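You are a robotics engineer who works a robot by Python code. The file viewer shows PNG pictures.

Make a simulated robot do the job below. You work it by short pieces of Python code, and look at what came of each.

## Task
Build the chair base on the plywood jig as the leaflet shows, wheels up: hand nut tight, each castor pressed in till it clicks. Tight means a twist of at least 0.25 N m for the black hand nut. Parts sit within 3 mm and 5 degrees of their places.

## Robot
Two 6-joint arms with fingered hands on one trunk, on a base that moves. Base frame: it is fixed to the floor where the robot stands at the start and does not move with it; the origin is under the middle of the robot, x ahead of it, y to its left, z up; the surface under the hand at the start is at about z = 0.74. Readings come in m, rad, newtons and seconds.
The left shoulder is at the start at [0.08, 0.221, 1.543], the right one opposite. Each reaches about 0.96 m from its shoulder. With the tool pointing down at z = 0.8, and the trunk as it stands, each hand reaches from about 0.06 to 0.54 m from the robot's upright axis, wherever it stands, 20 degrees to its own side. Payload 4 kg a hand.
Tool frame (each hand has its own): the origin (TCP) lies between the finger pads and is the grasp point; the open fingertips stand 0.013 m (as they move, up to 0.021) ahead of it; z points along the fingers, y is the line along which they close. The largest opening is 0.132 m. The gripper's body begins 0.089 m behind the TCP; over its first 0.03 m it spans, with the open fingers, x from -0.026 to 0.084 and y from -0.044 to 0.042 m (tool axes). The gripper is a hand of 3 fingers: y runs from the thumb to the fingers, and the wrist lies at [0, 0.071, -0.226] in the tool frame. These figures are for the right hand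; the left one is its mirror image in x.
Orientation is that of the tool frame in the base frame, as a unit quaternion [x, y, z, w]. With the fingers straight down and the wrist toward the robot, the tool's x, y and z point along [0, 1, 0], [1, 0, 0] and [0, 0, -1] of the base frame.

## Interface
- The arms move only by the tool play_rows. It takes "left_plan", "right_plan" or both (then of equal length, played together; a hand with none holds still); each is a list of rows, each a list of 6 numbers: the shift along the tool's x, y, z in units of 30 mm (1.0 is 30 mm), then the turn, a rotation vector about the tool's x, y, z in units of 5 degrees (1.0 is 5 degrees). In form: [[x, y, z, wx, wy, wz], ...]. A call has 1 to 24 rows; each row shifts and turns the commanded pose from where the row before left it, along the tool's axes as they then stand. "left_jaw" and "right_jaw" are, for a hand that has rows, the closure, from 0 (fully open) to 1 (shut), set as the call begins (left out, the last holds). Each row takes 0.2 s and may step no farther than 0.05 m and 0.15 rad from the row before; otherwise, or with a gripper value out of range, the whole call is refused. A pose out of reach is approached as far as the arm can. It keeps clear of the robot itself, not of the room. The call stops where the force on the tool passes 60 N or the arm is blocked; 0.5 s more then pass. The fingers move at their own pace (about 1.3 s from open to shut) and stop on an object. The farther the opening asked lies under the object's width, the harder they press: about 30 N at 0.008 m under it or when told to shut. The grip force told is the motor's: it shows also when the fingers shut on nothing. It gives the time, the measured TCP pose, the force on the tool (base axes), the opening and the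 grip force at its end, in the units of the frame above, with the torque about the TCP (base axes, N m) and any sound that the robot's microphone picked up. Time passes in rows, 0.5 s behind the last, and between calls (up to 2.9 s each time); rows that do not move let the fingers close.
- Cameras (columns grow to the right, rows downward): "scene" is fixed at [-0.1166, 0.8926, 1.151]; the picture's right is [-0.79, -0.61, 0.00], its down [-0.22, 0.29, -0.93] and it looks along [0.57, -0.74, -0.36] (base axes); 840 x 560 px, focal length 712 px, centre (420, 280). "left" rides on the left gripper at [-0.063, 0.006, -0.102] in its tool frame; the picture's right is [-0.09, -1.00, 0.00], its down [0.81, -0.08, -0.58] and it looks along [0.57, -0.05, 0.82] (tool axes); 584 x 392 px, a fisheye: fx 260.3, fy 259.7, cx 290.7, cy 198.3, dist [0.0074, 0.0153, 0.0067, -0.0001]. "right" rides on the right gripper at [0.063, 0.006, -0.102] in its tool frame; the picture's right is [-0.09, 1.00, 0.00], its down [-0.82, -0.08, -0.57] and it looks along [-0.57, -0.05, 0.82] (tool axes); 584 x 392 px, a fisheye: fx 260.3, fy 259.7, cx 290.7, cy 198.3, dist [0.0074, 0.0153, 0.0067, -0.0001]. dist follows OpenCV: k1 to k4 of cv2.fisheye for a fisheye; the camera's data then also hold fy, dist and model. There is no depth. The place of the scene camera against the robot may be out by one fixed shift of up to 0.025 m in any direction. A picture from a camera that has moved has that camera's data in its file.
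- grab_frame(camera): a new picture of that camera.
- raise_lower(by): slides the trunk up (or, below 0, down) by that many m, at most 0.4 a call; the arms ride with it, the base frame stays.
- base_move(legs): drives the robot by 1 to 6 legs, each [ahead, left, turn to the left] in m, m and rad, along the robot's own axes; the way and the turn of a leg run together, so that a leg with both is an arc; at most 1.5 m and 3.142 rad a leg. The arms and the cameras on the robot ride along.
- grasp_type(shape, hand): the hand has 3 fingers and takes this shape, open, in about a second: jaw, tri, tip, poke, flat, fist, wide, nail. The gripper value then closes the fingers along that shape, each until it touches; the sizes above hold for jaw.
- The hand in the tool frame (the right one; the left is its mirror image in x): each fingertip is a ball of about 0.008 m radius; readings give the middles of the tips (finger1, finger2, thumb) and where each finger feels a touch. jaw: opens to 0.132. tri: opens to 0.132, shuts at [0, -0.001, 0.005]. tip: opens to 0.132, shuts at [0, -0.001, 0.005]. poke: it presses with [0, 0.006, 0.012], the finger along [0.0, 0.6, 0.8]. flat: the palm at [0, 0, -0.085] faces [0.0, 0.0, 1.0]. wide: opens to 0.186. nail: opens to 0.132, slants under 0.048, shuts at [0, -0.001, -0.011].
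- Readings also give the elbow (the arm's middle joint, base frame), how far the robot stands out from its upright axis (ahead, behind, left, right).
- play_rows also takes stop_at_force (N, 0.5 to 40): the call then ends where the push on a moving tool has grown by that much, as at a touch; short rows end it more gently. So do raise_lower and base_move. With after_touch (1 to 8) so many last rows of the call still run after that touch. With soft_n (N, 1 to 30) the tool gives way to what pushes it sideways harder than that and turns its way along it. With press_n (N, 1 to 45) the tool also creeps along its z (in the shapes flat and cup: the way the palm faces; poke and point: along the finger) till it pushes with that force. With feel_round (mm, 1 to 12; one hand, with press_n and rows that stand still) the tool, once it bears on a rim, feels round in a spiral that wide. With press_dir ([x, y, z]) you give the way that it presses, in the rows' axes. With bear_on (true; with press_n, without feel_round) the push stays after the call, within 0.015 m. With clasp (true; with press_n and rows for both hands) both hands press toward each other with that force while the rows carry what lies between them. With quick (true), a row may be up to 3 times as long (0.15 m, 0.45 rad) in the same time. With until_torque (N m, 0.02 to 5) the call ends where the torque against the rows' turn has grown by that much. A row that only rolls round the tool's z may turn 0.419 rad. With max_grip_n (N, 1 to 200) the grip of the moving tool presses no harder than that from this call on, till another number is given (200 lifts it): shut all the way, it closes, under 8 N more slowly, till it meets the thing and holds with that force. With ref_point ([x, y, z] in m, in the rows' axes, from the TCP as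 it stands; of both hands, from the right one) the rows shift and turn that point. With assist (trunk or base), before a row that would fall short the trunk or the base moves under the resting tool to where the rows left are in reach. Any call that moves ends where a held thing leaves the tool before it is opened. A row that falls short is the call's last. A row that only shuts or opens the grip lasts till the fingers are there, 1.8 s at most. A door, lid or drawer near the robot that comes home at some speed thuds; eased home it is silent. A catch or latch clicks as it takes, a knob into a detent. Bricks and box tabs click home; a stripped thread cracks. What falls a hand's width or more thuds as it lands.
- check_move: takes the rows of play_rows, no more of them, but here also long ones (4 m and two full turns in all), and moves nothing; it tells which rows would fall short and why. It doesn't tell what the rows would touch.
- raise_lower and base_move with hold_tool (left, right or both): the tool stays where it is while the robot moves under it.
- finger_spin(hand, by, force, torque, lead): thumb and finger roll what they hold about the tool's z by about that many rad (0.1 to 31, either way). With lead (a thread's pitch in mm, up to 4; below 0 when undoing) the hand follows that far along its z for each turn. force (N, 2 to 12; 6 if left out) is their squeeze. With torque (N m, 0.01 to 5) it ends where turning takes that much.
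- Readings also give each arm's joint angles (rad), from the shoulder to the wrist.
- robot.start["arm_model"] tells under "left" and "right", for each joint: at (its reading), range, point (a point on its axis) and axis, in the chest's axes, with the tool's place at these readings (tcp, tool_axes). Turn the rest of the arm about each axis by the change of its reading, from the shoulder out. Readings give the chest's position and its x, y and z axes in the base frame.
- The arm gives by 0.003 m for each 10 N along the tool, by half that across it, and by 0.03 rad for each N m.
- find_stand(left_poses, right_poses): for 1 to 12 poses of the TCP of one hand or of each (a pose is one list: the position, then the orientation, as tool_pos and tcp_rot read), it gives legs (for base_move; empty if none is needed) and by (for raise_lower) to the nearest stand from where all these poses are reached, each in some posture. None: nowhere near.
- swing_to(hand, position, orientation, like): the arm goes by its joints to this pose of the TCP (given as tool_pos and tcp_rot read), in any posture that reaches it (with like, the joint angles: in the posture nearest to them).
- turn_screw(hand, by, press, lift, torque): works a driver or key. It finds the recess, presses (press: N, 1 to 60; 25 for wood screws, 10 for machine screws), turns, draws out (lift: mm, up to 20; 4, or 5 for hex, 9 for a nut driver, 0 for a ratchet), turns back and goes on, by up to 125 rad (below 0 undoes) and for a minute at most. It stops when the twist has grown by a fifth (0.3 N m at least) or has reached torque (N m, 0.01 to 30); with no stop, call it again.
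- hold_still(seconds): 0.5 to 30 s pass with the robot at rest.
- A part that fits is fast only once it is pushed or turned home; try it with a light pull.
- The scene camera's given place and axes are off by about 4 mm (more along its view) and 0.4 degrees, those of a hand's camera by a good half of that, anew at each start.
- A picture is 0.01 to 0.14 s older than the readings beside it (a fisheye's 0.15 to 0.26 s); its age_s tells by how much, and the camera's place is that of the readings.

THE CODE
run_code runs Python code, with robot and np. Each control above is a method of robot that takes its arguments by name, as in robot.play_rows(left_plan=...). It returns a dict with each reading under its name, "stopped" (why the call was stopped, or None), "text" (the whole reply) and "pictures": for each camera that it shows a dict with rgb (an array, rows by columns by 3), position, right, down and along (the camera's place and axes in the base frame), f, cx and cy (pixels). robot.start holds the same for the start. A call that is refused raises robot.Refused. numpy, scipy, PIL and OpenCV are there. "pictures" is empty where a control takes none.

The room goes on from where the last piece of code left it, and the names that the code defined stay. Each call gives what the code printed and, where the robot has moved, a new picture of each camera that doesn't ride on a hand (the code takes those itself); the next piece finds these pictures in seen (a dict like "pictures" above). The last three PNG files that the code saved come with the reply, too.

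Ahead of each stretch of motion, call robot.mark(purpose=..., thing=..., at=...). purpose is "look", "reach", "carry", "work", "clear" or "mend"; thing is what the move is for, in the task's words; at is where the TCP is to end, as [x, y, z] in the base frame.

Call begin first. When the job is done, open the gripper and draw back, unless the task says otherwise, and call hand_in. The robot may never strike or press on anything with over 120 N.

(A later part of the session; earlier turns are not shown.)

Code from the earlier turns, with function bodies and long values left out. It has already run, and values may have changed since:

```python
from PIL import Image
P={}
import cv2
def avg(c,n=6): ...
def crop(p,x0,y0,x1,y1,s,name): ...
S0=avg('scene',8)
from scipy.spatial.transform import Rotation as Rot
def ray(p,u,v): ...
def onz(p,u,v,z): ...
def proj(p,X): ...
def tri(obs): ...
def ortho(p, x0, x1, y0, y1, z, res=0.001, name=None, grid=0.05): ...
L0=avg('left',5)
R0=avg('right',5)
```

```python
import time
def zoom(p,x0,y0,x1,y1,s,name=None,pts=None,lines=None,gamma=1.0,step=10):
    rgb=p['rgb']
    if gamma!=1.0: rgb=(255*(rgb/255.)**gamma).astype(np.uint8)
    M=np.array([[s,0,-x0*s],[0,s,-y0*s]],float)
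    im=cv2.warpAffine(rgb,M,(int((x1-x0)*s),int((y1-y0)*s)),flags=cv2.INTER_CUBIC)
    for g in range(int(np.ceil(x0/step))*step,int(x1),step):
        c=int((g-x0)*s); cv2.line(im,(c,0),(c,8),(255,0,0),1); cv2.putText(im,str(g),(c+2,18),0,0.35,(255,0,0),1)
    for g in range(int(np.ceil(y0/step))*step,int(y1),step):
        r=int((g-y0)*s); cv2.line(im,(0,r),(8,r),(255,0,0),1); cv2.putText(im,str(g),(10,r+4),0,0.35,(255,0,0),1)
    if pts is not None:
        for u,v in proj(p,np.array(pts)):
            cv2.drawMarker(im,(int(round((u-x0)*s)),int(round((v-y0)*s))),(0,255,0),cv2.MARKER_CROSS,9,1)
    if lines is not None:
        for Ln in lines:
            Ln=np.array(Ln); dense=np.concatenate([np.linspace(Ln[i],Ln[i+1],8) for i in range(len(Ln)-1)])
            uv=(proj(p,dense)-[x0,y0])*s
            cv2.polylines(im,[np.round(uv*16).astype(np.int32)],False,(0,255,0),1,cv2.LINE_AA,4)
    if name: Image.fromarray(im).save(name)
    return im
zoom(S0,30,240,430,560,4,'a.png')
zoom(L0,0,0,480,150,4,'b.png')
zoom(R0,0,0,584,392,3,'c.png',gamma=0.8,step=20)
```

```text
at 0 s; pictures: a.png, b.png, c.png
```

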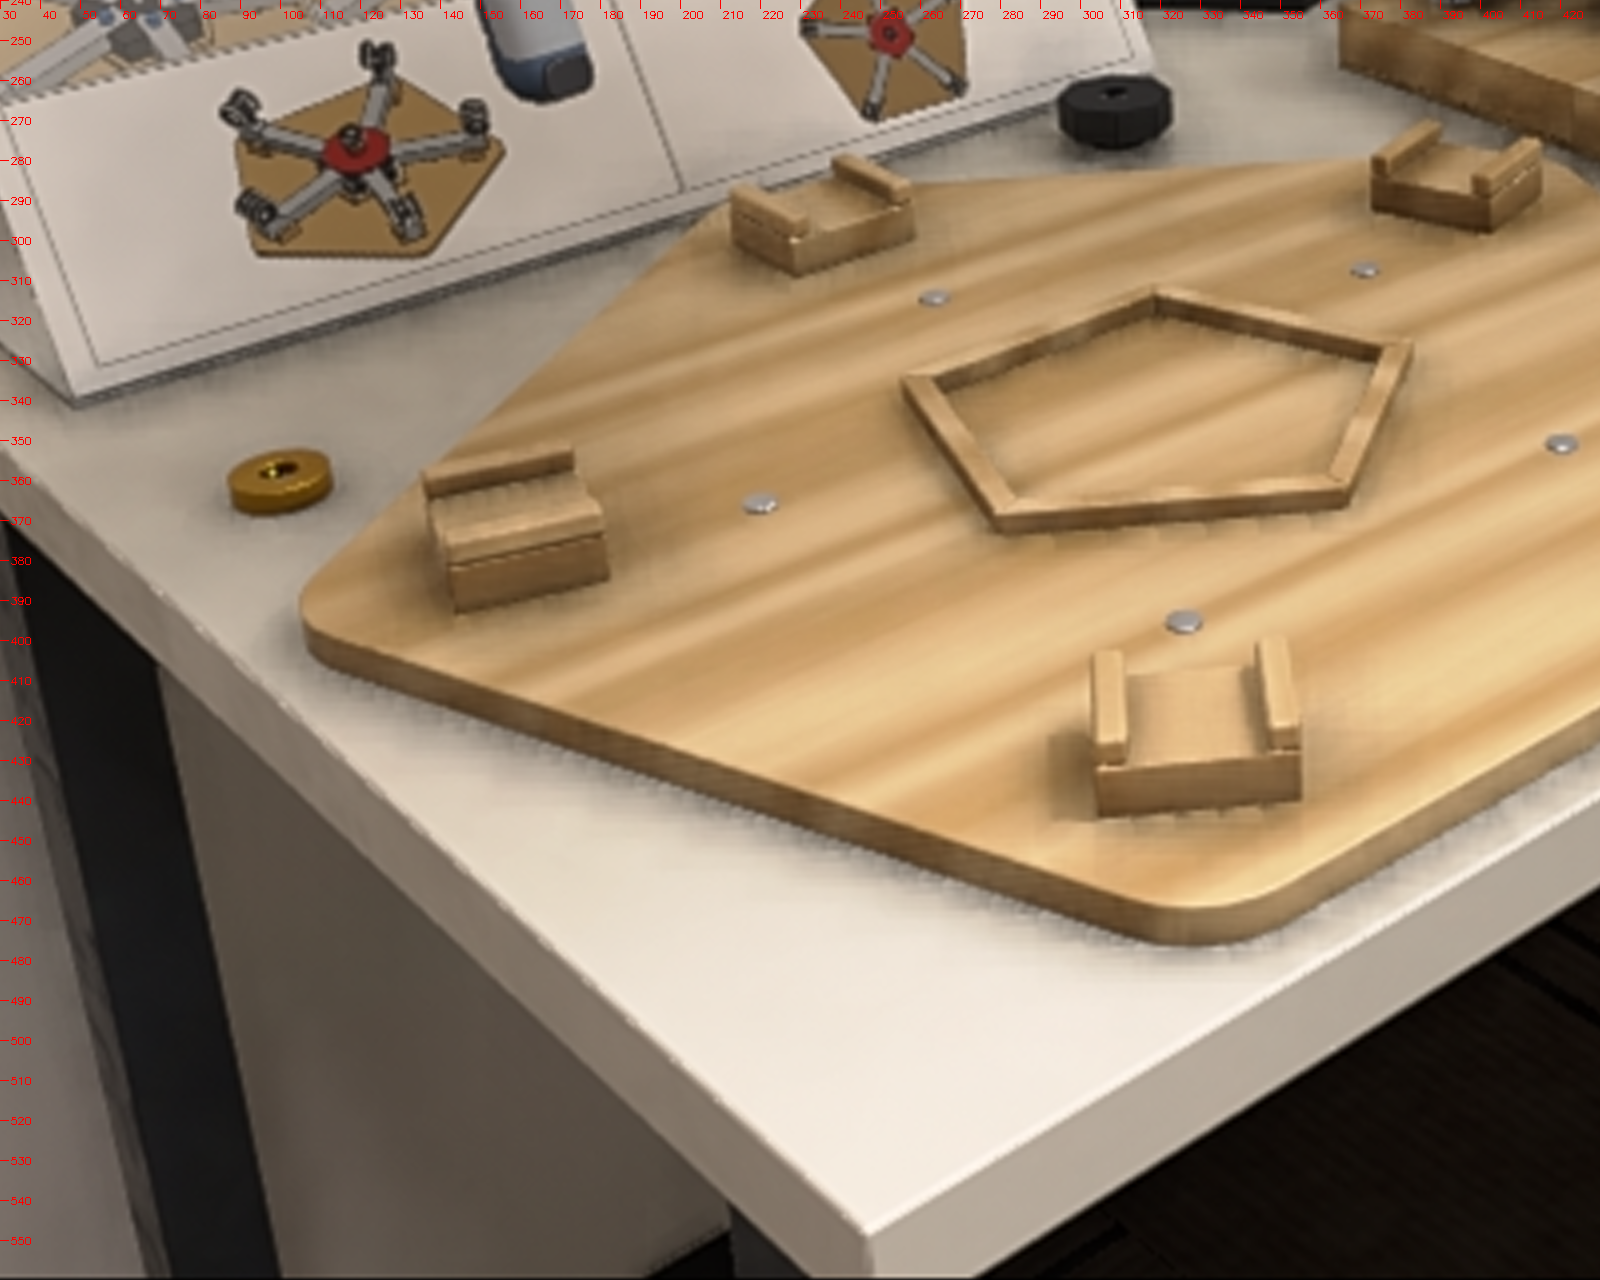

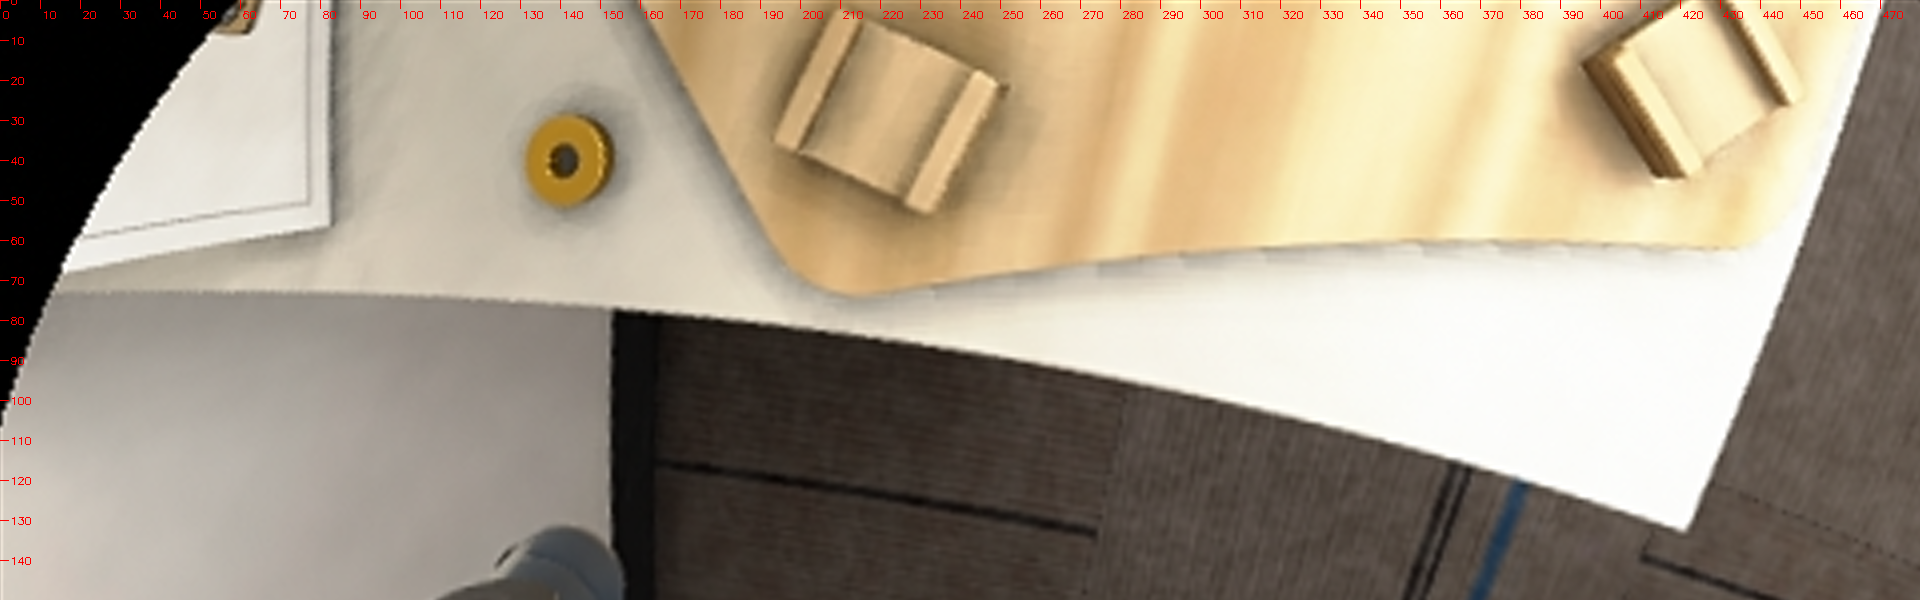

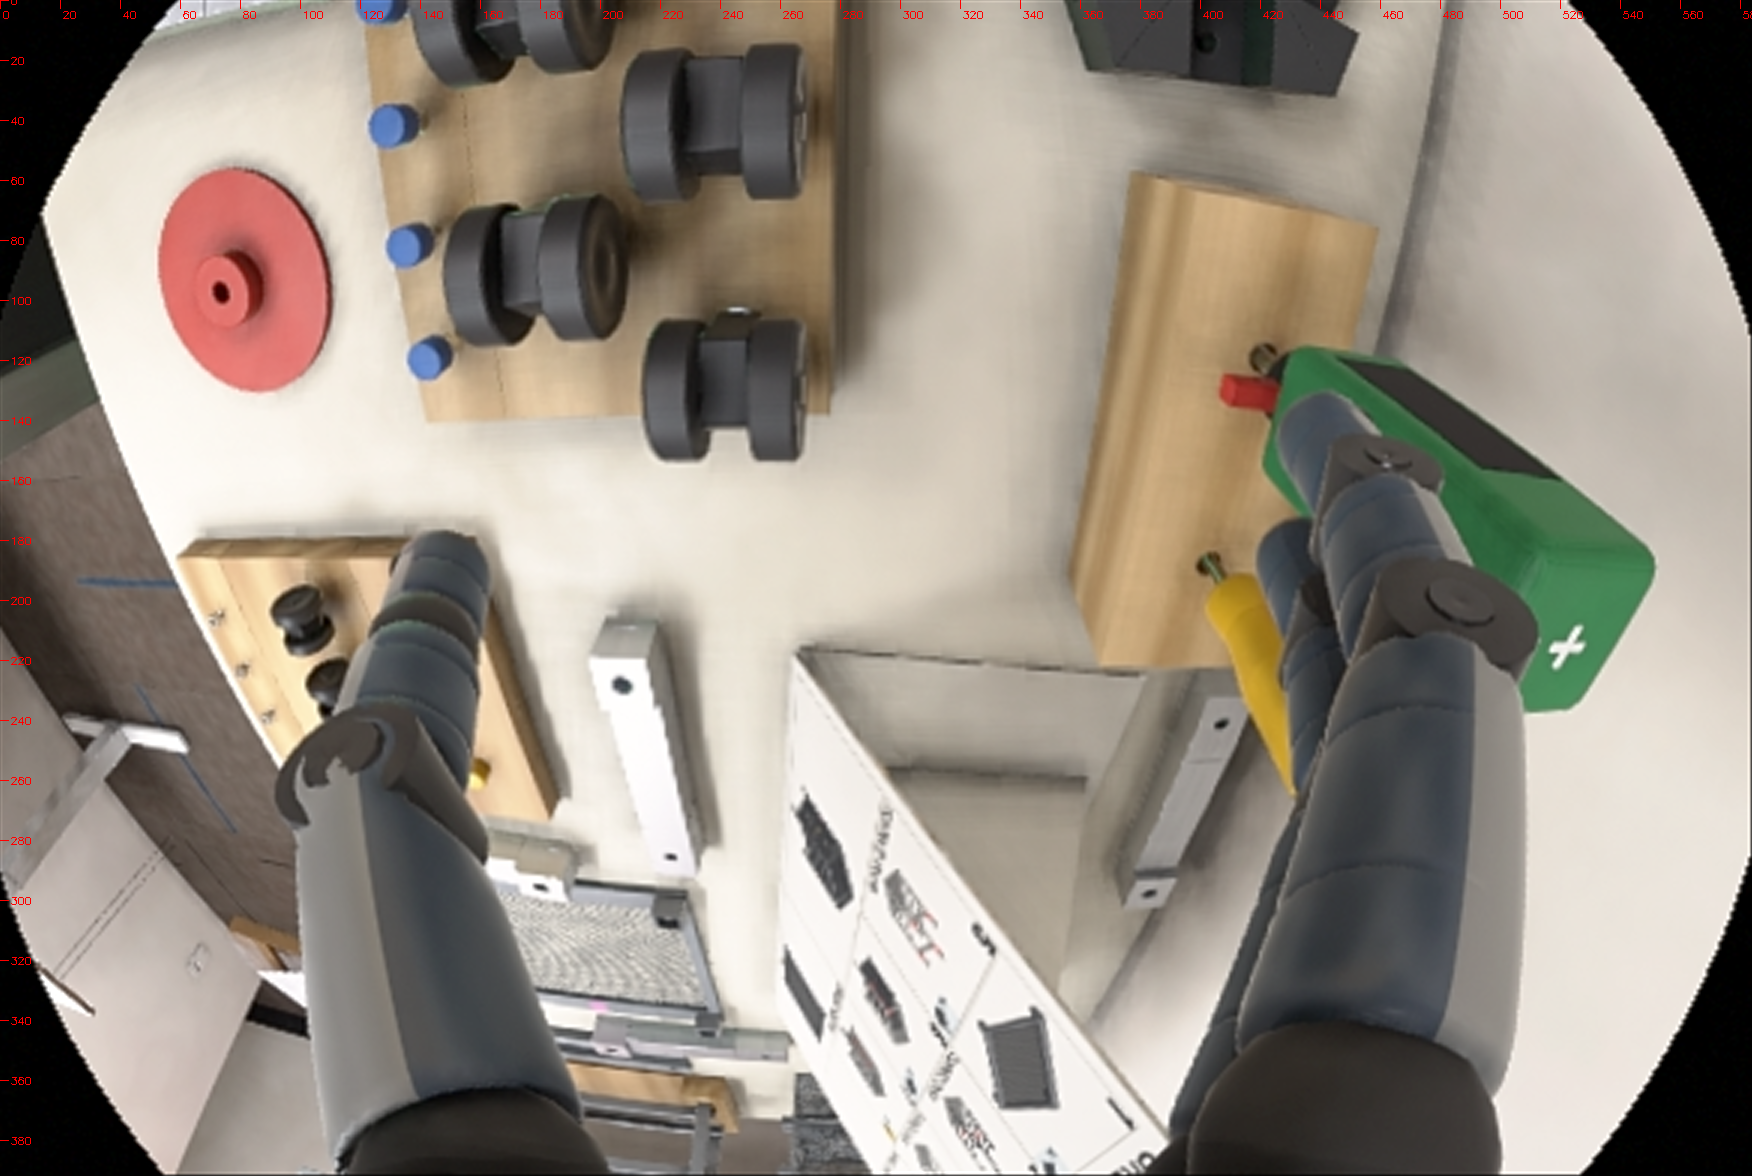

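```python
from scipy.optimize import least_squares
IM={'S0':('scene',S0),'L0':('left',L0),'R0':('right',R0)}
OBS={
'tcorner':{'S0':(247,547.5),'L0':(422,132.7)},
'washer':{'S0':(100.2,357.2),'L0':(140.8,40.2)},
'leaf_in':{'S0':(54.7,331.5),'L0':(77.2,50.7)},
'leaf_out':{'S0':(49,339.7),'L0':(82.7,56.5)},
'crA1':{'S0':(135.7,357),'L0':(193.5,35.7)},
'crA2':{'S0':(141.7,377),'L0':(232.2,53.5)},
'crB1':{'S0':(304.7,443.7),'L0':(414,44.5)},
'red':{'S0':(574.4,263.4),'R0':(73.7,97.3)},
'pin5':{'S0':(521,220),'R0':(142.3,119.7)},
'pin4':{'S0':(504.4,226.2),'R0':(135,82)},
'pin3':{'S0':(487,232),'R0':(129,42)},
'blk':{'S0':(542,231.6),'R0':(142.3,140.7)},
'leg2s':{'S0':(555,204),'R0':(207.3,228)},
'leg2p':{'S0':(598.2,193.6),'R0':(223.7,285.7)},
'leaf2':{'S0':(518,209.6),'R0':(265,218.3)},
'tb':{'S0':(359,181.2),'R0':(459.3,76)},
'drv':{'S0':(391,179),'R0':(421.3,119.3)},
'ydrv':{'S0':(421.4,172),'R0':(402.7,188.3)},
}
CAL={'scene':np.zeros(6),'left':np.zeros(6),'right':np.zeros(6)}
def cor(cam,p,c=None,e=None):
    c=CAL[cam] if c is None else c
    if e is not None: c=c+e
    B=np.c_[p['right'],p['down'],p['along']]; U,_,Vt=np.linalg.svd(B); B=U@Vt
    q=dict(p); q['position']=np.array(p['position'])+B@c[:3]; B2=B@Rot.from_rotvec(c[3:]).as_matrix()
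    q['right'],q['down'],q['along']=B2[:,0],B2[:,1],B2[:,2]; return q
def C(n): return cor(*IM[n])
PT={}
def ba(extra=None,verbose=True):
    names=[n for n in OBS if len(OBS[n])>=2]
    X0=[PT[n] if n in PT else tri([(C(i),*uv) for i,uv in OBS[n].items()])[0] for n in names]
    x0=np.r_[CAL['scene'],CAL['left'],CAL['right'],np.ravel(X0)]
    byim={i:[(k,OBS[n][i]) for k,n in enumerate(names) if i in OBS[n]] for i in IM}
    byim={i:v for i,v in byim.items() if v}
    def res(x):
        cal={'scene':x[:6],'left':x[6:12],'right':x[12:18]}; X=x[18:].reshape(-1,3); r=[]
        for i,v in byim.items():
            p=cor(IM[i][0],IM[i][1],cal[IM[i][0]])
            r.append(((proj(p,X[[k for k,_ in v]])-np.array([uv for _,uv in v]))/0.5).ravel())
        r+= [x[:3]/0.015,x[3:6]/0.006,x[6:9]/0.002,x[9:12]/0.004,x[12:15]/0.002,x[15:18]/0.004]
        if extra: r.append(np.array(extra(dict(zip(names,X)))))
        return np.concatenate(r)
    s=least_squares(res,x0,x_scale=0.001,loss='soft_l1',f_scale=2)
    CAL.update(scene=s.x[:6],left=s.x[6:12],right=s.x[12:18])
    for n,X in zip(names,s.x[18:].reshape(-1,3)):
        PT[n]=X
        if verbose: print(n,X,{i:np.round(proj(C(i),X)[0]-uv,1).tolist() for i,uv in OBS[n].items()})
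    print(CAL)
def ex(p): return [(p['pin5'][2]-p['pin4'][2])/.0005,(p['pin3'][2]-p['pin4'][2])/.0005,(p['drv'][2]-p['ydrv'][2])/.0005,(p['drv'][2]-p['tb'][2])/.001,(p['leaf2'][2]-p['leaf_out'][2])/.002,(p['leaf_out'][2]-p['tcorner'][2]-.003)/.002,(p['crA1'][2]-p['crA2'][2])/.001]
ba(ex)
print(C('S0')['position'])
```

```text
tcorner [0.2592 0.6237 0.7426] {'S0': [-0.1, -0.1], 'L0': [0.1, 0.0]}
washer [0.6288 0.5307 0.7509] {'S0': [-0.0, -0.0], 'L0': [0.0, -0.0]}
leaf_in [0.73   0.5318 0.7546] {'S0': [-0.0, -0.0], 'L0': [0.0, -0.0]}
leaf_out [0.7279 0.5412 0.7474] {'S0': [0.1, 0.1], 'L0': [-0.1, 0.1]}
crA1 [0.5506 0.5302 0.7759] {'S0': [-0.0, 0.2], 'L0': [-0.1, -0.1]}
crA2 [0.5081 0.5503 0.7753] {'S0': [0.0, -0.2], 'L0': [0.0, 0.1]}
crB1 [0.3089 0.5125 0.7564] {'S0': [0.0, -0.0], 'L0': [-0.0, 0.0]}
red [ 0.3209 -0.0709  0.7598] {'S0': [0.1, -0.1], 'R0': [0.1, -0.1]}
pin5 [ 0.4467 -0.1211  0.7933] {'S0': [-0.3, 0.3], 'R0': [-0.1, 0.2]}
pin4 [ 0.4516 -0.0768  0.7933] {'S0': [-0.0, -0.2], 'R0': [-0.0, -0.0]}
pin3 [ 0.4567 -0.0326  0.7933] {'S0': [0.2, 0.0], 'R0': [0.1, -0.1]}
blk [ 0.4217 -0.1531  0.7705] {'S0': [0.2, -0.2], 'R0': [0.1, -0.2]}
leg2s [ 0.4749 -0.3     0.7763] {'S0': [-0.3, 0.3], 'R0': [-0.2, 0.3]}
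leg2p [ 0.456  -0.455   0.7677] {'S0': [0.0, -0.1], 'R0': [0.0, -0.1]}
leaf2 [ 0.5588 -0.3108  0.7484] {'S0': [0.1, 0.1], 'R0': [0.1, -0.0]}
tb [ 0.788  -0.0979  0.8136] {'S0': [-0.3, -0.3], 'R0': [-0.2, 0.1]}
drv [ 0.7478 -0.1456  0.8139] {'S0': [-0.1, 0.1], 'R0': [-0.0, 0.0]}
ydrv [ 0.737  -0.2296  0.8139] {'S0': [0.3, -0.0], 'R0': [0.2, -0.1]}
{'scene': array([-0.0012,  0.0071,  0.007 , -0.0084,  0.0024, -0.0005]), 'left': array([ 0.0005,  0.0008, -0.0011, -0.0003,  0.0006,  0.    ]), 'right': array([ 0.0005, -0.0008,  0.0009, -0.0005,  0.0002,  0.0009])}
[-0.1132  0.8902  1.1418]
at 0 s; pictures: none, as the robot has not moved
```

```python
AM=robot.start['arm_model']
JI=[0,1,3,4,5,6]
def rodr(a,t):
    K=np.array([[0,-a[2],a[1]],[a[2],0,-a[0]],[-a[1],a[0],0]]); return np.eye(3)+np.sin(t)*K+(1-np.cos(t))*K@K
MD={}
for h in AM:
    m=AM[h]; ax=np.array(m['axis'],float)[JI]; ax/=np.linalg.norm(ax,axis=1)[:,None]
    T=np.array(m['tool_axes']).T; U,_,Vt=np.linalg.svd(T)
    MD[h]=dict(at=np.array(m['at'])[JI],rng=np.array(m['range'])[JI],pt=np.array(m['point'])[JI],ax=ax,tcp=np.array(m['tcp']),T=U@Vt)
def fk(h,q,full=False):
    m=MD[h]; R=np.eye(3); t=np.zeros(3); pts=[];axs=[]
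    for i in range(6):
        p=R@m['pt'][i]+t; a=R@m['ax'][i]; pts.append(p); axs.append(a)
        Ri=rodr(a,q[i]-m['at'][i]); R=Ri@R; t=Ri@(t-p)+p
    P=R@m['tcp']+t; Tt=R@m['T']
    return (P,Tt,np.array(pts),np.array(axs)) if full else (P,Tt)
def chest(x,y,hd,z): return np.array([x,y,z]),Rot.from_euler('z',hd).as_matrix()
def ik(h,P,R,ch,q0,it=40,lim=True):
    c,Rc=ch; Pl=Rc.T@(np.array(P)-c); Rl=Rc.T@R; q=np.array(q0,float); rng=MD[h]['rng']
    for _ in range(it):
        p,T,pts,axs=fk(h,q,True)
        e=np.r_[Pl-p,0.3*Rot.from_matrix(Rl@T.T).as_rotvec()]
        if np.linalg.norm(e)<2e-5: break
        J=np.r_[np.cross(axs,p-pts).T,0.3*axs.T]
        dq=J.T@np.linalg.solve(J@J.T+1e-4*np.eye(6),e); n=np.abs(dq).max()
        q=q+dq*(min(1,0.4/n))
        if lim: q=np.clip(q,rng[:,0],rng[:,1])
    return q,np.linalg.norm(e)
def margin(h,q):
    rng=MD[h]['rng']; return np.minimum(q-rng[:,0],rng[:,1]-q).min()
def Rdown(yaw):
    # yaw (deg): heading of tool y (thumb -> fingers) in the base frame
    a=np.radians(yaw); y=np.array([np.cos(a),np.sin(a),0]); z=np.array([0,0,-1.]); return np.c_[np.cross(y,z),y,z]
rs=np.random.RandomState(0)
def allik(h,P,R,ch,n=14):
    sols=[]; rng=MD[h]['rng']
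    for k in range(n):
        q0=np.r_[rs.uniform(-1,1),0.7,1.0,rs.uniform(-2.5,2.5),rs.uniform(-2,2),rs.uniform(-3,3)]
        q,e=ik(h,P,R,ch,q0,lim=False)
        if e<1e-3:
            q=(q+np.pi)%(2*np.pi)-np.pi
            if margin(h,q)>-0.0 and not any(np.abs(q-s).max()<0.02 for s in sols): sols.append(q)
    return sols
print(Rdown(0))
for zc in [1.5425,1.4,1.3]:
  ch=chest(0.004,0,0,zc)
  for P in [(0.46,0.35,0.79),(0.46,0.1,0.79)]:
    print(zc,P)
    for yaw in range(-180,180,30):
        print('  ',yaw,[np.round(s,2).tolist() for s in allik('left',P,Rdown(yaw),ch,8)])
ortho(C('S0'),0.15,0.95,-0.5,0.65,0.756,0.0007,'a.png',0.05)
```

```text
[[-0.  1.  0.]
 [ 1.  0.  0.]
 [ 0.  0. -1.]]
1.5425 (0.46, 0.35, 0.79)
   -180 [[0.4, -0.03, 1.25, -2.69, 0.61, -0.69], [0.4, -0.03, 1.25, 0.45, -0.61, 2.45]]
   -150 [[0.29, -0.04, 1.26, -0.28, -0.56, -2.72], [0.29, -0.04, 1.26, 2.86, 0.56, 0.42]]
   -120 [[0.2, 0.01, 1.2, 2.44, 0.85, 1.22], [0.2, 0.01, 1.2, -0.7, -0.85, -1.92]]
   -90 [[0.16, 0.11, 1.08, 2.39, 1.19, 1.7], [0.16, 0.11, 1.08, -0.75, -1.19, -1.44]]
   -60 [[0.17, 0.23, 0.92, 2.49, 1.47, 2.1], [0.17, 0.23, 0.93, -0.65, -1.47, -1.04]]
   -30 [[0.21, 0.35, 0.75, -0.45, -1.65, -0.64], [0.21, 0.35, 0.75, 2.69, 1.65, 2.5]]
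   0 [[0.28, 0.43, 0.61, -0.18, -1.72, -0.25]]
   30 [[0.36, 0.45, 0.59, 0.11, -1.73, 0.14]]
   60 [[0.43, 0.38, 0.71, -2.76, 1.68, -2.6], [0.43, 0.37, 0.71, 0.38, -1.68, 0.54]]
   90 [[0.49, 0.26, 0.88, 0.6, -1.53, 0.94], [0.49, 0.26, 0.88, -2.54, 1.53, -2.21]]
   120 [[0.51, 0.14, 1.05, -2.4, 1.27, -1.81], [0.51, 0.14, 1.05, 0.74, -1.27, 1.33]]
   150 [[0.48, 0.04, 1.18, -2.41, 0.94, -1.37], [0.48, 0.04, 1.18, 0.74, -0.94, 1.77]]
1.5425 (0.46, 0.1, 0.79)
   -180 [[-0.37, -0.04, 1.26, 2.72, 0.6, 0.64], [-0.37, -0.04, 1.26, -0.42, -0.6, -2.5]]
   -150 [[-0.45, 0.02, 1.19, -0.73, -0.92, -1.8], [-0.45, 0.02, 1.19, 2.41, 0.92, 1.34]]
   -120 [[-0.48, 0.13, 1.07, -0.74, -1.26, -1.35], [-0.48, 0.13, 1.07, 2.4, 1.26, 1.79]]
   -90 [[-0.47, 0.24, 0.91, -0.61, -1.52, -0.96], [-0.47, 0.24, 0.91, 2.53, 1.52, 2.18]]
   -60 [[-0.41, 0.35, 0.74, 2.75, 1.68, 2.58], [-0.41, 0.35, 0.74, -0.39, -1.68, -0.56]]
   -30 []
   0 [[-0.26, 0.42, 0.64, 0.17, -1.74, 0.23]]
   30 [[-0.19, 0.34, 0.77, 0.44, -1.66, 0.63], [-0.19, 0.34, 0.77, -2.7, 1.66, -2.51]]
   60 [[-0.14, 0.22, 0.93, -2.5, 1.49, -2.12], [-0.14, 0.22, 0.93, 0.64, -1.49, 1.02]]
   90 [[-0.13, 0.11, 1.09, -2.39, 1.21, -1.72], [-0.13, 0.11, 1.09, 0.75, -1.21, 1.42]]
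   120 [[-0.17, 0.01, 1.21, 0.71, -0.87, 1.89], [-0.17, 0.01, 1.21, -2.43, 0.87, -1.25]]
   150 [[-0.26, -0.05, 1.27, 0.32, -0.57, 2.67], [-0.26, -0.05, 1.27, -2.82, 0.57, -0.48]]
1.4 (0.46, 0.35, 0.79)
   -180 [[0.4, -0.12, 1.78, -2.84, 1.02, -0.47], [0.4, -0.12, 1.78, 0.3, -1.02, 2.67]]
   -150 [[0.29, -0.13, 1.79, -0.18, -0.98, -2.86]]
   -120 [[0.2, -0.08, 1.74, 2.6, 1.21, 0.93], [0.2, -0.08, 1.74, -0.54, -1.21, -2.21]]
   -90 [[0.16, 0.01, 1.64, -0.69, -1.53, -1.74], [0.16, 0.01, 1.64, 2.45, 1.53, 1.4]]
   -60 [[0.17, 0.11, 1.52, -0.68, -1.85, -1.33], [0.17, 0.11, 1.52, 2.47, 1.85, 1.81]]
   -30 []
   0 []
   30 []
   60 []
   90 [[0.49, 0.13, 1.49, -2.49, 1.92, -1.92], [0.49, 0.13, 1.49, 0.65, -1.92, 1.22]]
   120 [[0.51, 0.03, 1.61, 0.7, -1.62, 1.63], [0.51, 0.03, 1.61, -2.44, 1.62, -1.51]]
   150 [[0.48, -0.06, 1.71, -2.54, 1.29, -1.07], [0.48, -0.06, 1.71, 0.6, -1.29, 2.08]]
1.4 (0.46, 0.1, 0.79)
   -180 [[-0.37, -0.13, 1.79, -0.28, -1.01, -2.7]]
   -150 [[-0.45, -0.07, 1.73, 2.55, 1.27, 1.04], [-0.45, -0.07, 1.73, -0.59, -1.27, -2.1]]
   -120 [[-0.48, 0.02, 1.63, 2.45, 1.61, 1.49], [-0.48, 0.02, 1.63, -0.7, -1.61, -1.65]]
   -90 [[-0.46, 0.12, 1.51, 2.49, 1.91, 1.9], [-0.46, 0.12, 1.51, -0.65, -1.91, -1.24]]
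   -60 []
   -30 []
   0 []
   30 []
   60 [[-0.14, 0.1, 1.53, 0.67, -1.86, 1.31], [-0.14, 0.1, 1.53, -2.47, 1.86, -1.83]]
   90 [[-0.13, 0.0, 1.65, 0.69, -1.55, 1.72], [-0.13, 0.0, 1.65, -2.45, 1.55, -1.42]]
   120 [[-0.17, -0.09, 1.74, 0.56, -1.22, 2.19], [-0.17, -0.09, 1.74, -2.58, 1.22, -0.96]]
   150 [[-0.26, -0.14, 1.79, 0.21, -0.99, 2.82]]
1.3 (0.46, 0.35, 0.79)
   -180 [[0.4, -0.09, 2.04, 0.26, -1.3, 2.76]]
   -150 [[0.29, -0.1, 2.05, -0.16, -1.27, -2.91]]
   -120 [[0.2, -0.05, 2.0, -0.51, -1.46, -2.36], [0.2, -0.05, 2.0, 2.64, 1.46, 0.78]]
   -90 [[0.16, 0.04, 1.9, -0.7, -1.76, -1.93], [0.16, 0.04, 1.9, 2.44, 1.76, 1.21]]
   -60 []
   -30 []
   0 []
   30 []
   60 []
   90 []
   120 [[0.51, 0.06, 1.87, -2.41, 1.84, -1.32], [0.51, 0.06, 1.87, 0.73, -1.84, 1.82]]
   150 [[0.48, -0.03, 1.97, -2.57, 1.53, -0.9], [0.48, -0.03, 1.97, 0.57, -1.53, 2.24]]
1.3 (0.46, 0.1, 0.79)
   -180 [[-0.37, -0.1, 2.05, -0.24, -1.3, -2.79]]
   -150 [[-0.45, -0.04, 1.99, -0.56, -1.52, -2.26], [-0.45, -0.04, 1.99, 2.58, 1.52, 0.88]]
   -120 [[-0.48, 0.05, 1.89, -0.72, -1.82, -1.84], [-0.48, 0.05, 1.89, 2.42, 1.82, 1.3]]
   -90 []
   -60 []
   -30 []
   0 []
   30 []
   60 []
   90 [[-0.13, 0.03, 1.9, -2.43, 1.77, -1.23], [-0.13, 0.03, 1.91, 0.71, -1.77, 1.91]]
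   120 [[-0.17, -0.05, 2.0, 0.52, -1.47, 2.34], [-0.17, -0.05, 2.0, -2.62, 1.47, -0.8]]
   150 [[-0.26, -0.11, 2.06, 0.18, -1.28, 2.88]]
at 0 s; pictures: a.png
```

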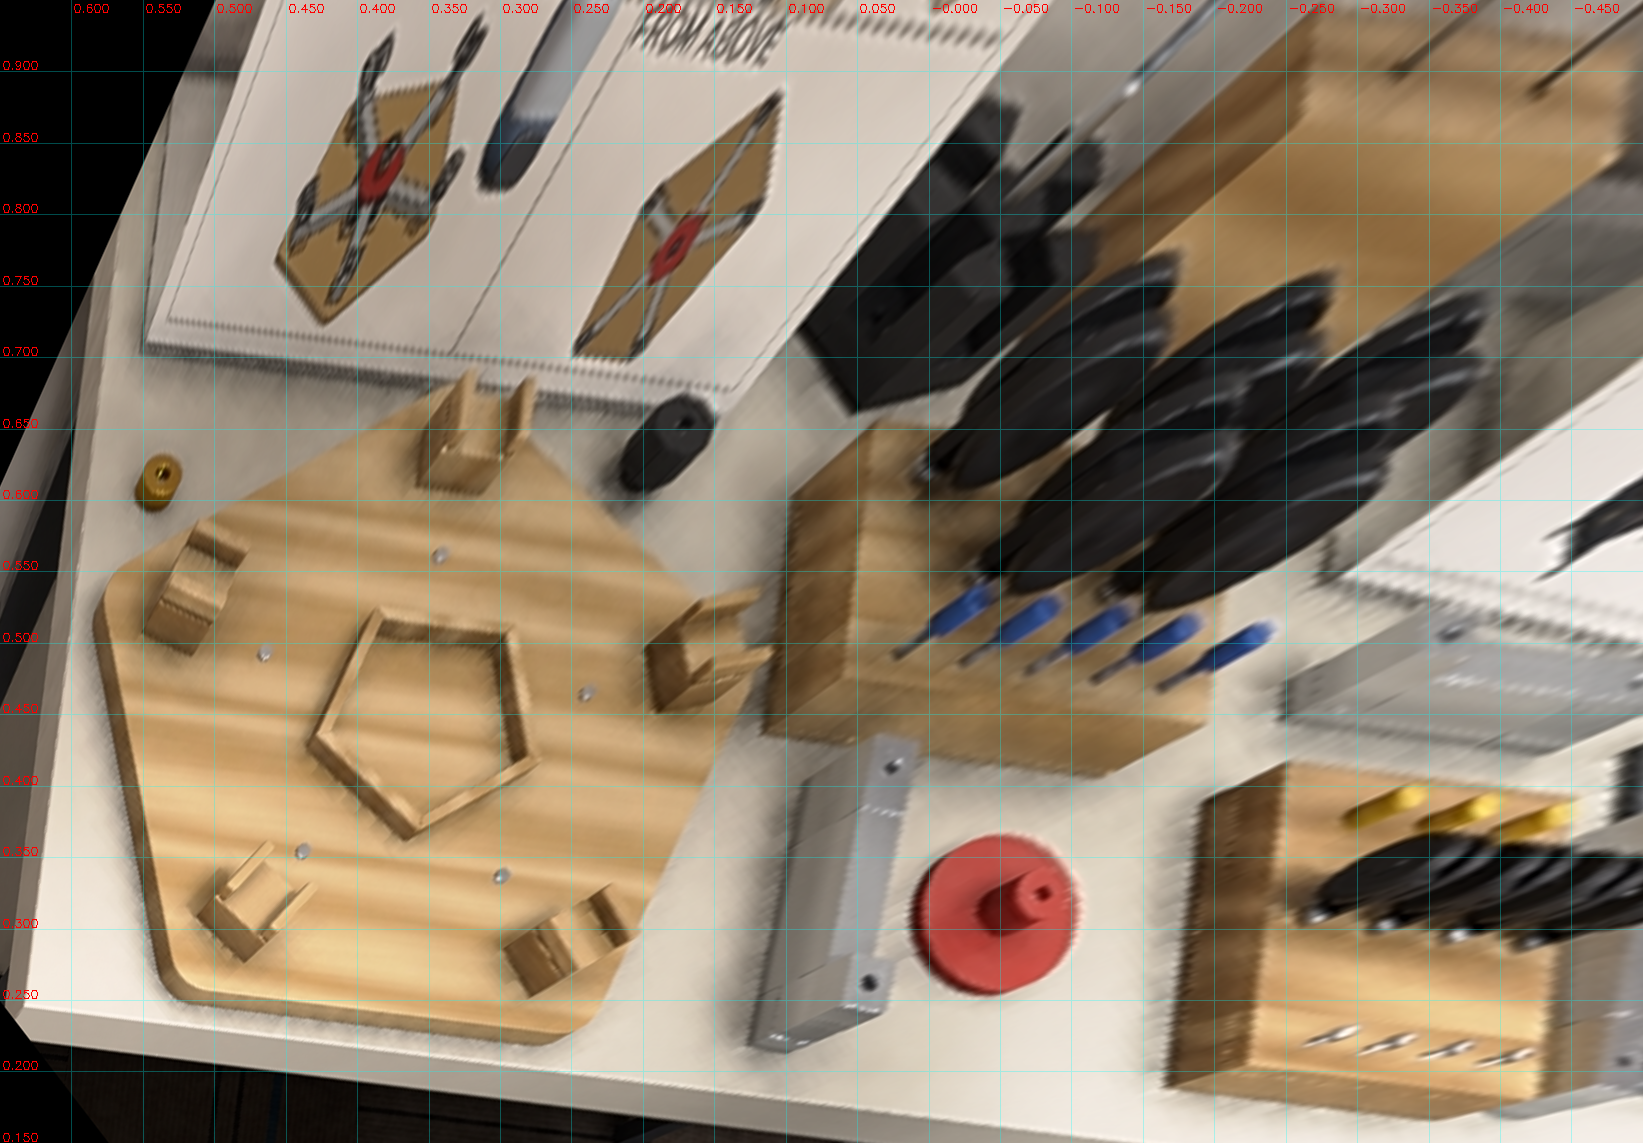

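```python
S=C('S0'); Rr=C('R0'); ZT=0.742
scr=[(263.5,314.5),(371.2,307.5),(420.2,351),(326,395.2),(220,366)]
pp=np.array([onz(S,*s,0.757) for s in scr]); print(pp); cJ=pp.mean(0); print(cJ,np.linalg.norm(pp-cJ,axis=1),np.degrees(np.arctan2(*(pp-cJ)[:,1::-1].T)))
TH=np.radians(-6.7); U=np.array([np.cos(TH),np.sin(TH),0]); V=np.array([-np.sin(TH),np.cos(TH),0])
def uv_(X): X=np.array(X); return np.array([X@U,X@V,X[2]])
def W_(u,v,z): return U*u+V*v+np.array([0,0,z])
def onplane(p,a,b,P0,n):
    o,d=ray(p,a,b); return o+d*((np.array(P0)-o)@n)/(d@n)
print('front edge',uv_(PT['tcorner']),uv_(onz(S,839,191,ZT)))
br=onz(S,318,257,0.747); print('leaf1 BL',uv_(PT['leaf_out']),'BR',uv_(br),'TR',uv_(onplane(S,255,84.6,br,V)))
print('leaf2 BL',uv_(PT['leaf2']),'TL',uv_(onplane(S,470,67,PT['leaf2'],V)));br2=onz(S,638,179,.747);print('BR',uv_(br2),'TR',uv_(onplane(S,597.5,58,br2,V)))
print('leaf2 base rear',uv_(onz(Rr,382,225,ZT)), 'back edge',uv_(onz(Rr,484,5,ZT)),uv_(onz(Rr,462,110,ZT)),uv_(onz(Rr,366,337,ZT)))
print('leg3',uv_(onz(Rr,407,241,0.7677)),uv_(onz(Rr,383,298,0.7763)))
print('drv',uv_(PT['drv']),uv_(PT['ydrv']),'top',uv_(onplane(S,391,97,PT['drv'],np.array([.57,-.74,0]))))
print('hub corners',[uv_(onz(S,*a,ZT)) for a in [(356.5,242.5),(376.5,230.5),(314,241.5)]],[uv_(onz(Rr,*a,ZT)) for a in [(362,23),(445,31.5)]])
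print('leg1',uv_(onz(S,490,270.2,0.7677)),uv_(onz(S,577,297.6,0.7763)))
print('leg2',uv_(PT['leg2s']),uv_(PT['leg2p']))
print('leg4',uv_(onz(Rr,180,295.7,0.7763)),uv_(onz(S,729,216.5,0.7677)))
print('tableleg',uv_(onz(S,760,434,0)))
print('jig',uv_(cJ))
zoom(S,290,170,400,260,12,'a.png',gamma=0.45)
zoom(Rr,340,0,470,50,10,'b.png',gamma=0.5)
zoom(S,440,20,680,230,6,'c.png',gamma=0.9)
```

```text
[[0.5594 0.3436 0.757 ]
 [0.4632 0.2414 0.757 ]
 [0.3358 0.301  0.757 ]
 [0.3533 0.4391 0.757 ]
 [0.4915 0.4661 0.757 ]]
[0.4407 0.3583 0.757 ] [0.1197 0.119  0.1194 0.1191 0.1192] [  -7.034   -79.0627 -151.344   137.2081   64.7794]
front edge [0.1847 0.6497 0.7426] [ 0.1858 -0.878   0.742 ]
leaf1 BL [0.6598 0.6224 0.7474] BR [0.6605 0.203  0.747 ] TR [0.8019 0.203  1.008 ]
leaf2 BL [ 0.5912 -0.2435  0.7484] TL [ 0.7254 -0.2435  1.012 ]
BR [ 0.5492 -0.6492  0.747 ] TR [ 0.6841 -0.6492  1.0089]
leaf2 base rear [ 0.7821 -0.261   0.742 ] back edge [0.8647 0.0917 0.742 ] [ 0.8628 -0.0553  0.742 ] [ 0.86  -0.701  0.742]
leg3 [ 0.8241 -0.2746  0.7677] [ 0.8225 -0.4309  0.7763]
drv [ 0.7596 -0.0574  0.8139] [ 0.7588 -0.142   0.8139] top [ 0.758  -0.0589  0.9683]
hub corners [array([0.6823, 0.1012, 0.742 ]), array([0.7077, 0.0304, 0.742 ]), array([0.7396, 0.1496, 0.742 ])] [array([0.7043, 0.0334, 0.742 ]), array([0.8115, 0.0427, 0.742 ])]
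leg1 [0.3888 0.0973 0.7677] [0.2306 0.114  0.7763]
leg2 [ 0.5066 -0.2426  0.7763] [ 0.506  -0.3986  0.7677]
leg4 [ 0.406  -0.437   0.7763] [ 0.2486 -0.4226  0.7677]
tableleg [ 0.2771 -1.014   0.    ]
jig [0.3958 0.4072 0.757 ]
at 0 s; pictures: a.png, b.png, c.png
```

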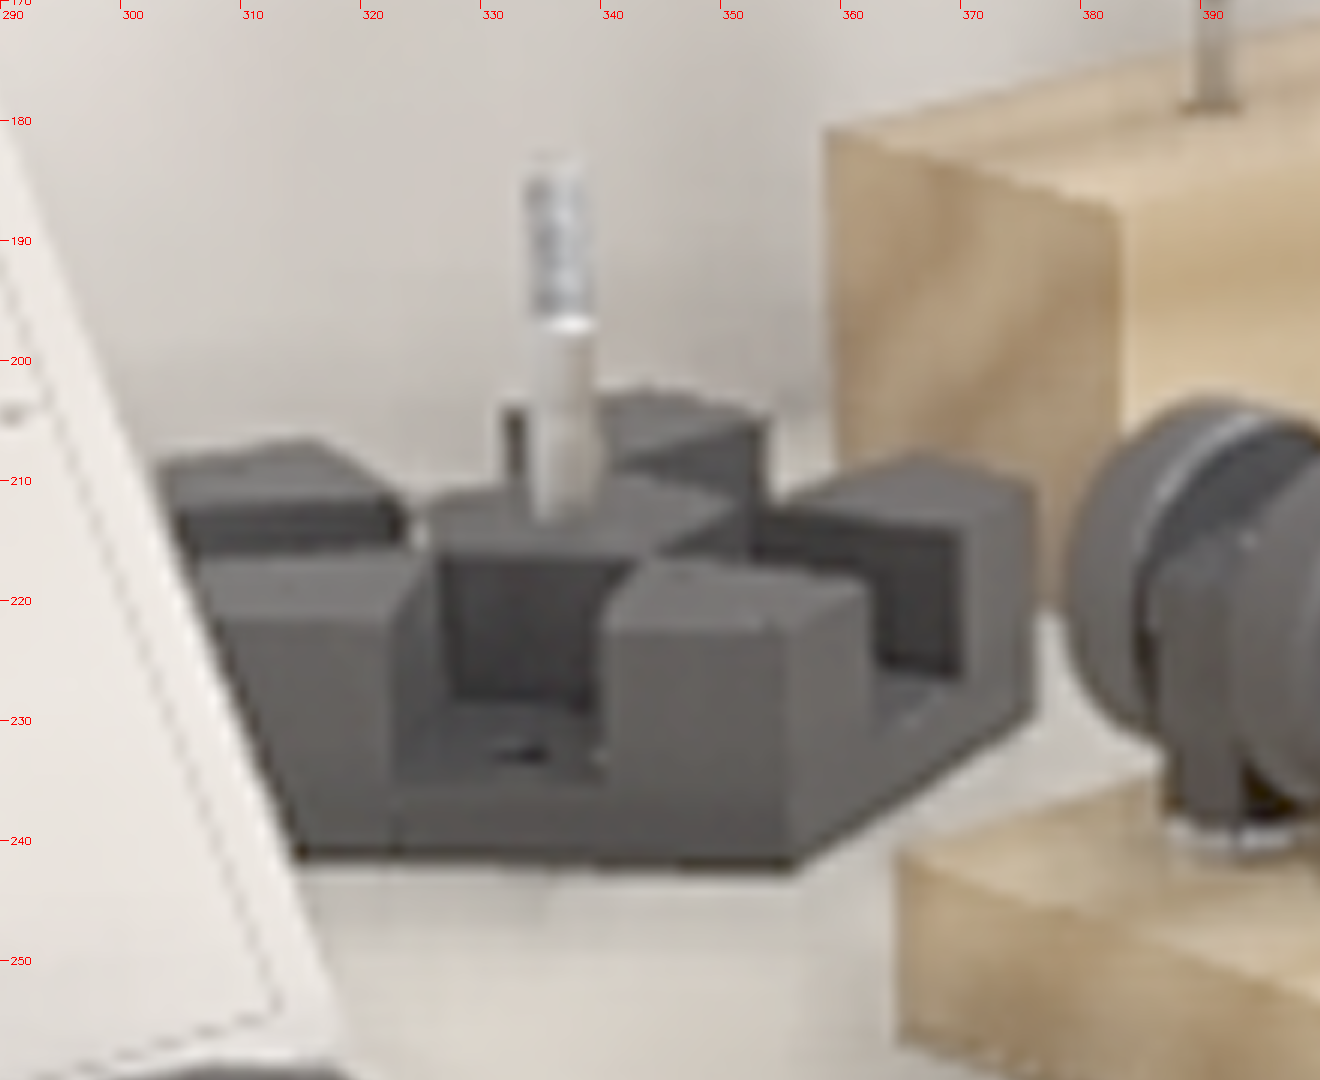

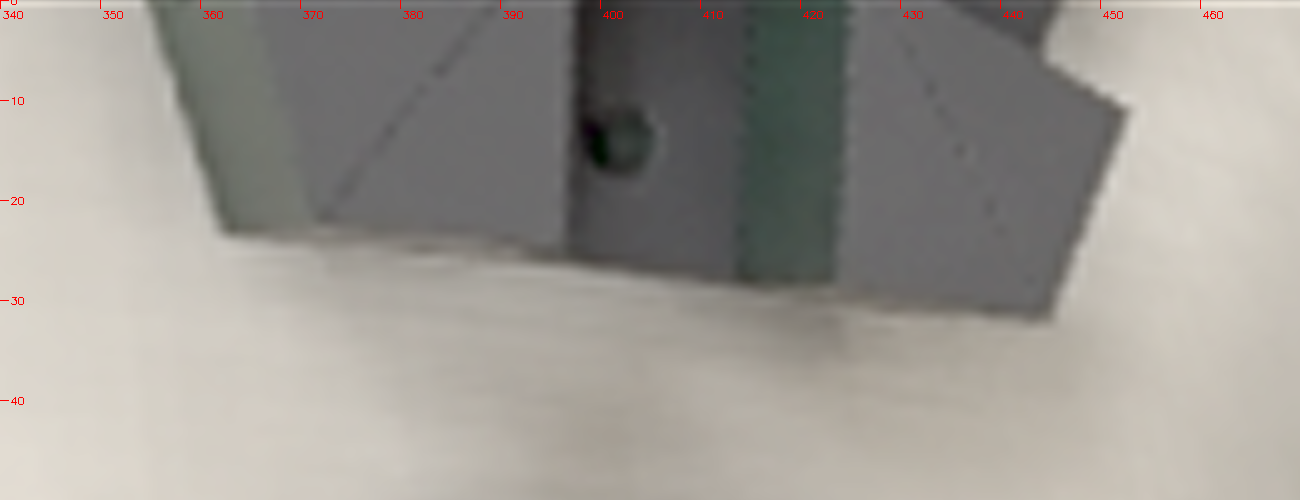

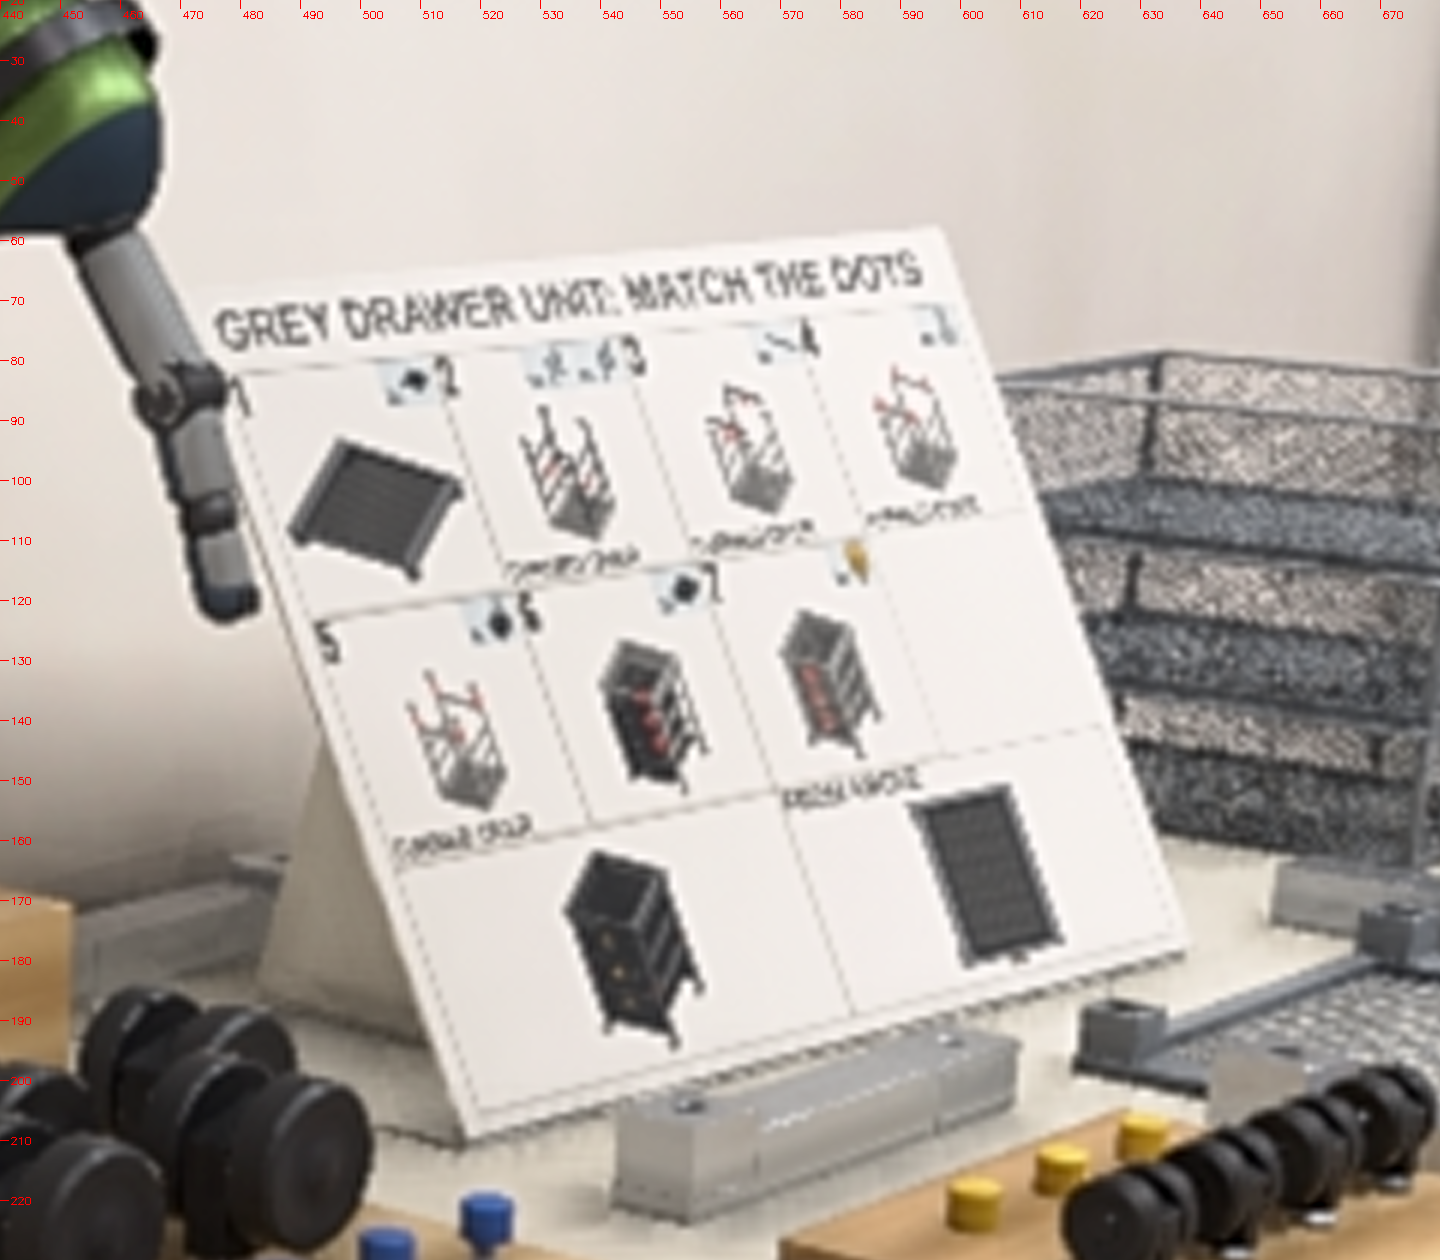

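```python
Ll=C('L0')
print('baseboard floor',[uv_(onz(Ll,*a,0)) for a in [(164,85),(164,140),(166,200),(172,250)]])
print('baseboard top',[uv_(onz(Ll,*a,0.1)) for a in [(153,85),(153,140)]])
def dirv(a): a=np.radians(a); return np.array([np.cos(a),np.sin(a),0])
def pent(c,R,a0,z): return [np.array([c[0],c[1],z])+R*dirv(a0+72*k) for k in range(6)]
# hub model: centre, corner direction a0, R outer, heights, slot half width w, slot floor zf, inner apothem ai
def hubpts(x):
    cx,cy,a0,R,zb,zt,w,zf,ai,rh=x; c=np.array([cx,cy,0]); Z=lambda z:np.array([0,0,z]); ap=R*np.cos(np.radians(36)); D={}
    for k in range(5):
        D[f'b{k}']=c+R*dirv(a0+72*k)+Z(zb); D[f't{k}']=c+R*dirv(a0+72*k)+Z(zt)
        n=dirv(a0+72*k+36); t=dirv(a0+72*k+126)
        for s,sn in((1,'p'),(-1,'m')):
            D[f'ot{k}{sn}']=c+ap*n+s*w*t+Z(zt); D[f'of{k}{sn}']=c+ap*n+s*w*t+Z(zf)
            D[f'it{k}{sn}']=c+ai*n+s*w*t+Z(zt); D[f'if{k}{sn}']=c+ai*n+s*w*t+Z(zf)
        D[f'h{k}']=c+rh*n+Z(zf)
    D['c']=c+Z(zt); return D
ho=[(S,'b0',(356.5,242.8)),(S,'t0',(355.7,222.5)),(S,'b1',(376.5,229.7)),(S,'t1',(376,210.3)),(S,'ot4p',(340.2,222.2)),(S,'ot4m',(322.3,221.7)),(S,'of4m',(322.7,235.5)),(S,'of4p',(340.3,236)),
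(S,'ot0m',(362.2,218.2)),(S,'ot0p',(369.6,213.8)),(S,'of0p',(370,226.7)),(S,'h4',(333.3,232.7)),(S,'c',(337,212.8)),(S,'it4m',(326,216)),(S,'it4p',(343.5,216.2)),(S,'t2',(344,202.3)),(S,'t3',(315.5,206.7)),
(Rr,'b1',(362.3,23.3)),(Rr,'t1',(371,22.2)),(Rr,'t2',(445,31.7)),(Rr,'ot2m',(452.7,11)),(Rr,'h1',(401.5,14)),(Rr,'ot1m',(396.6,25.7)),(Rr,'ot1p',(423.6,28.7)),(Rr,'of1p',(413.5,28.2))]
ho=[o for o in ho if o[1] not in('t2','t3') or o[0] is Rr]
f=lambda x:np.concatenate([proj(p,hubpts(x)[n])[0]-uv for p,n,uv in ho])
s=least_squares(f,[0.751,0,161.5,0.064,0.742,0.776,0.0155,0.754,0.022,0.04],x_scale=[.001,.001,1]+[.001]*7,loss='soft_l1'); HUB0=s.x; print(HUB0); print(np.round(s.fun,1))
print('stud top',onplane(S,336,183,[HUB0[0],HUB0[1],0],np.array([.7,-.7,0])),'step',onplane(S,336.6,197,[HUB0[0],HUB0[1],0],np.array([.7,-.7,0])))
nest=[(255.3,334),(318.5,311.3),(383.2,325.5),(367.2,362.2),(278.2,368.5)]
for z in (0.764,0.767):
    pp=np.array([onz(S,*a,z) for a in nest]); c=pp.mean(0); print(c,np.linalg.norm(pp-c,axis=1),np.degrees(np.arctan2(*(pp-c)[:,1::-1].T)))
zoom(S,240,295,400,385,10,'a.png')
```

```text
baseboard floor [array([0.8776, 0.8402, 0.    ]), array([0.8749, 1.1019, 0.    ]), array([0.8823, 1.4547, 0.    ]), array([0.882 , 1.8543, 0.    ])]
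baseboard top [array([0.8798, 0.8194, 0.1   ]), array([0.8822, 1.0598, 0.1   ])]
[  0.7477   0.0053 158.845    0.071    0.7453   0.7821   0.0154   0.7577   0.0229   0.0428]
[-0.6  0.2 -0.5  0.1  0.5 -0.2  0.6 -0.3 -0.2  0.  -0.1  0.1  0.2 -0.1  0.2 -0.2  0.   0.3  0.5  0.   0.4  0.3  0.   0.3  0.3 -0.3  0.3  0.   0.1  0.2  0.
  0.2  0.8 -0.  -0.2  0.4  0.3 -0.1  0.3 -0.  -0.1 -1.1 -0.1 -0.3  0.2  0.1]
stud top [0.7478 0.0054 0.836 ] step [0.7478 0.0054 0.8107]
[0.4398 0.3589 0.764 ] [0.0815 0.0806 0.0811 0.0824 0.0812] [  28.1813  -43.1227 -115.3295  173.0185  100.1146]
[0.4354 0.3631 0.767 ] [0.0809 0.08   0.0805 0.0817 0.0806] [  28.1813  -43.1227 -115.3295  173.0185  100.1146]
at 0 s; pictures: a.png
```

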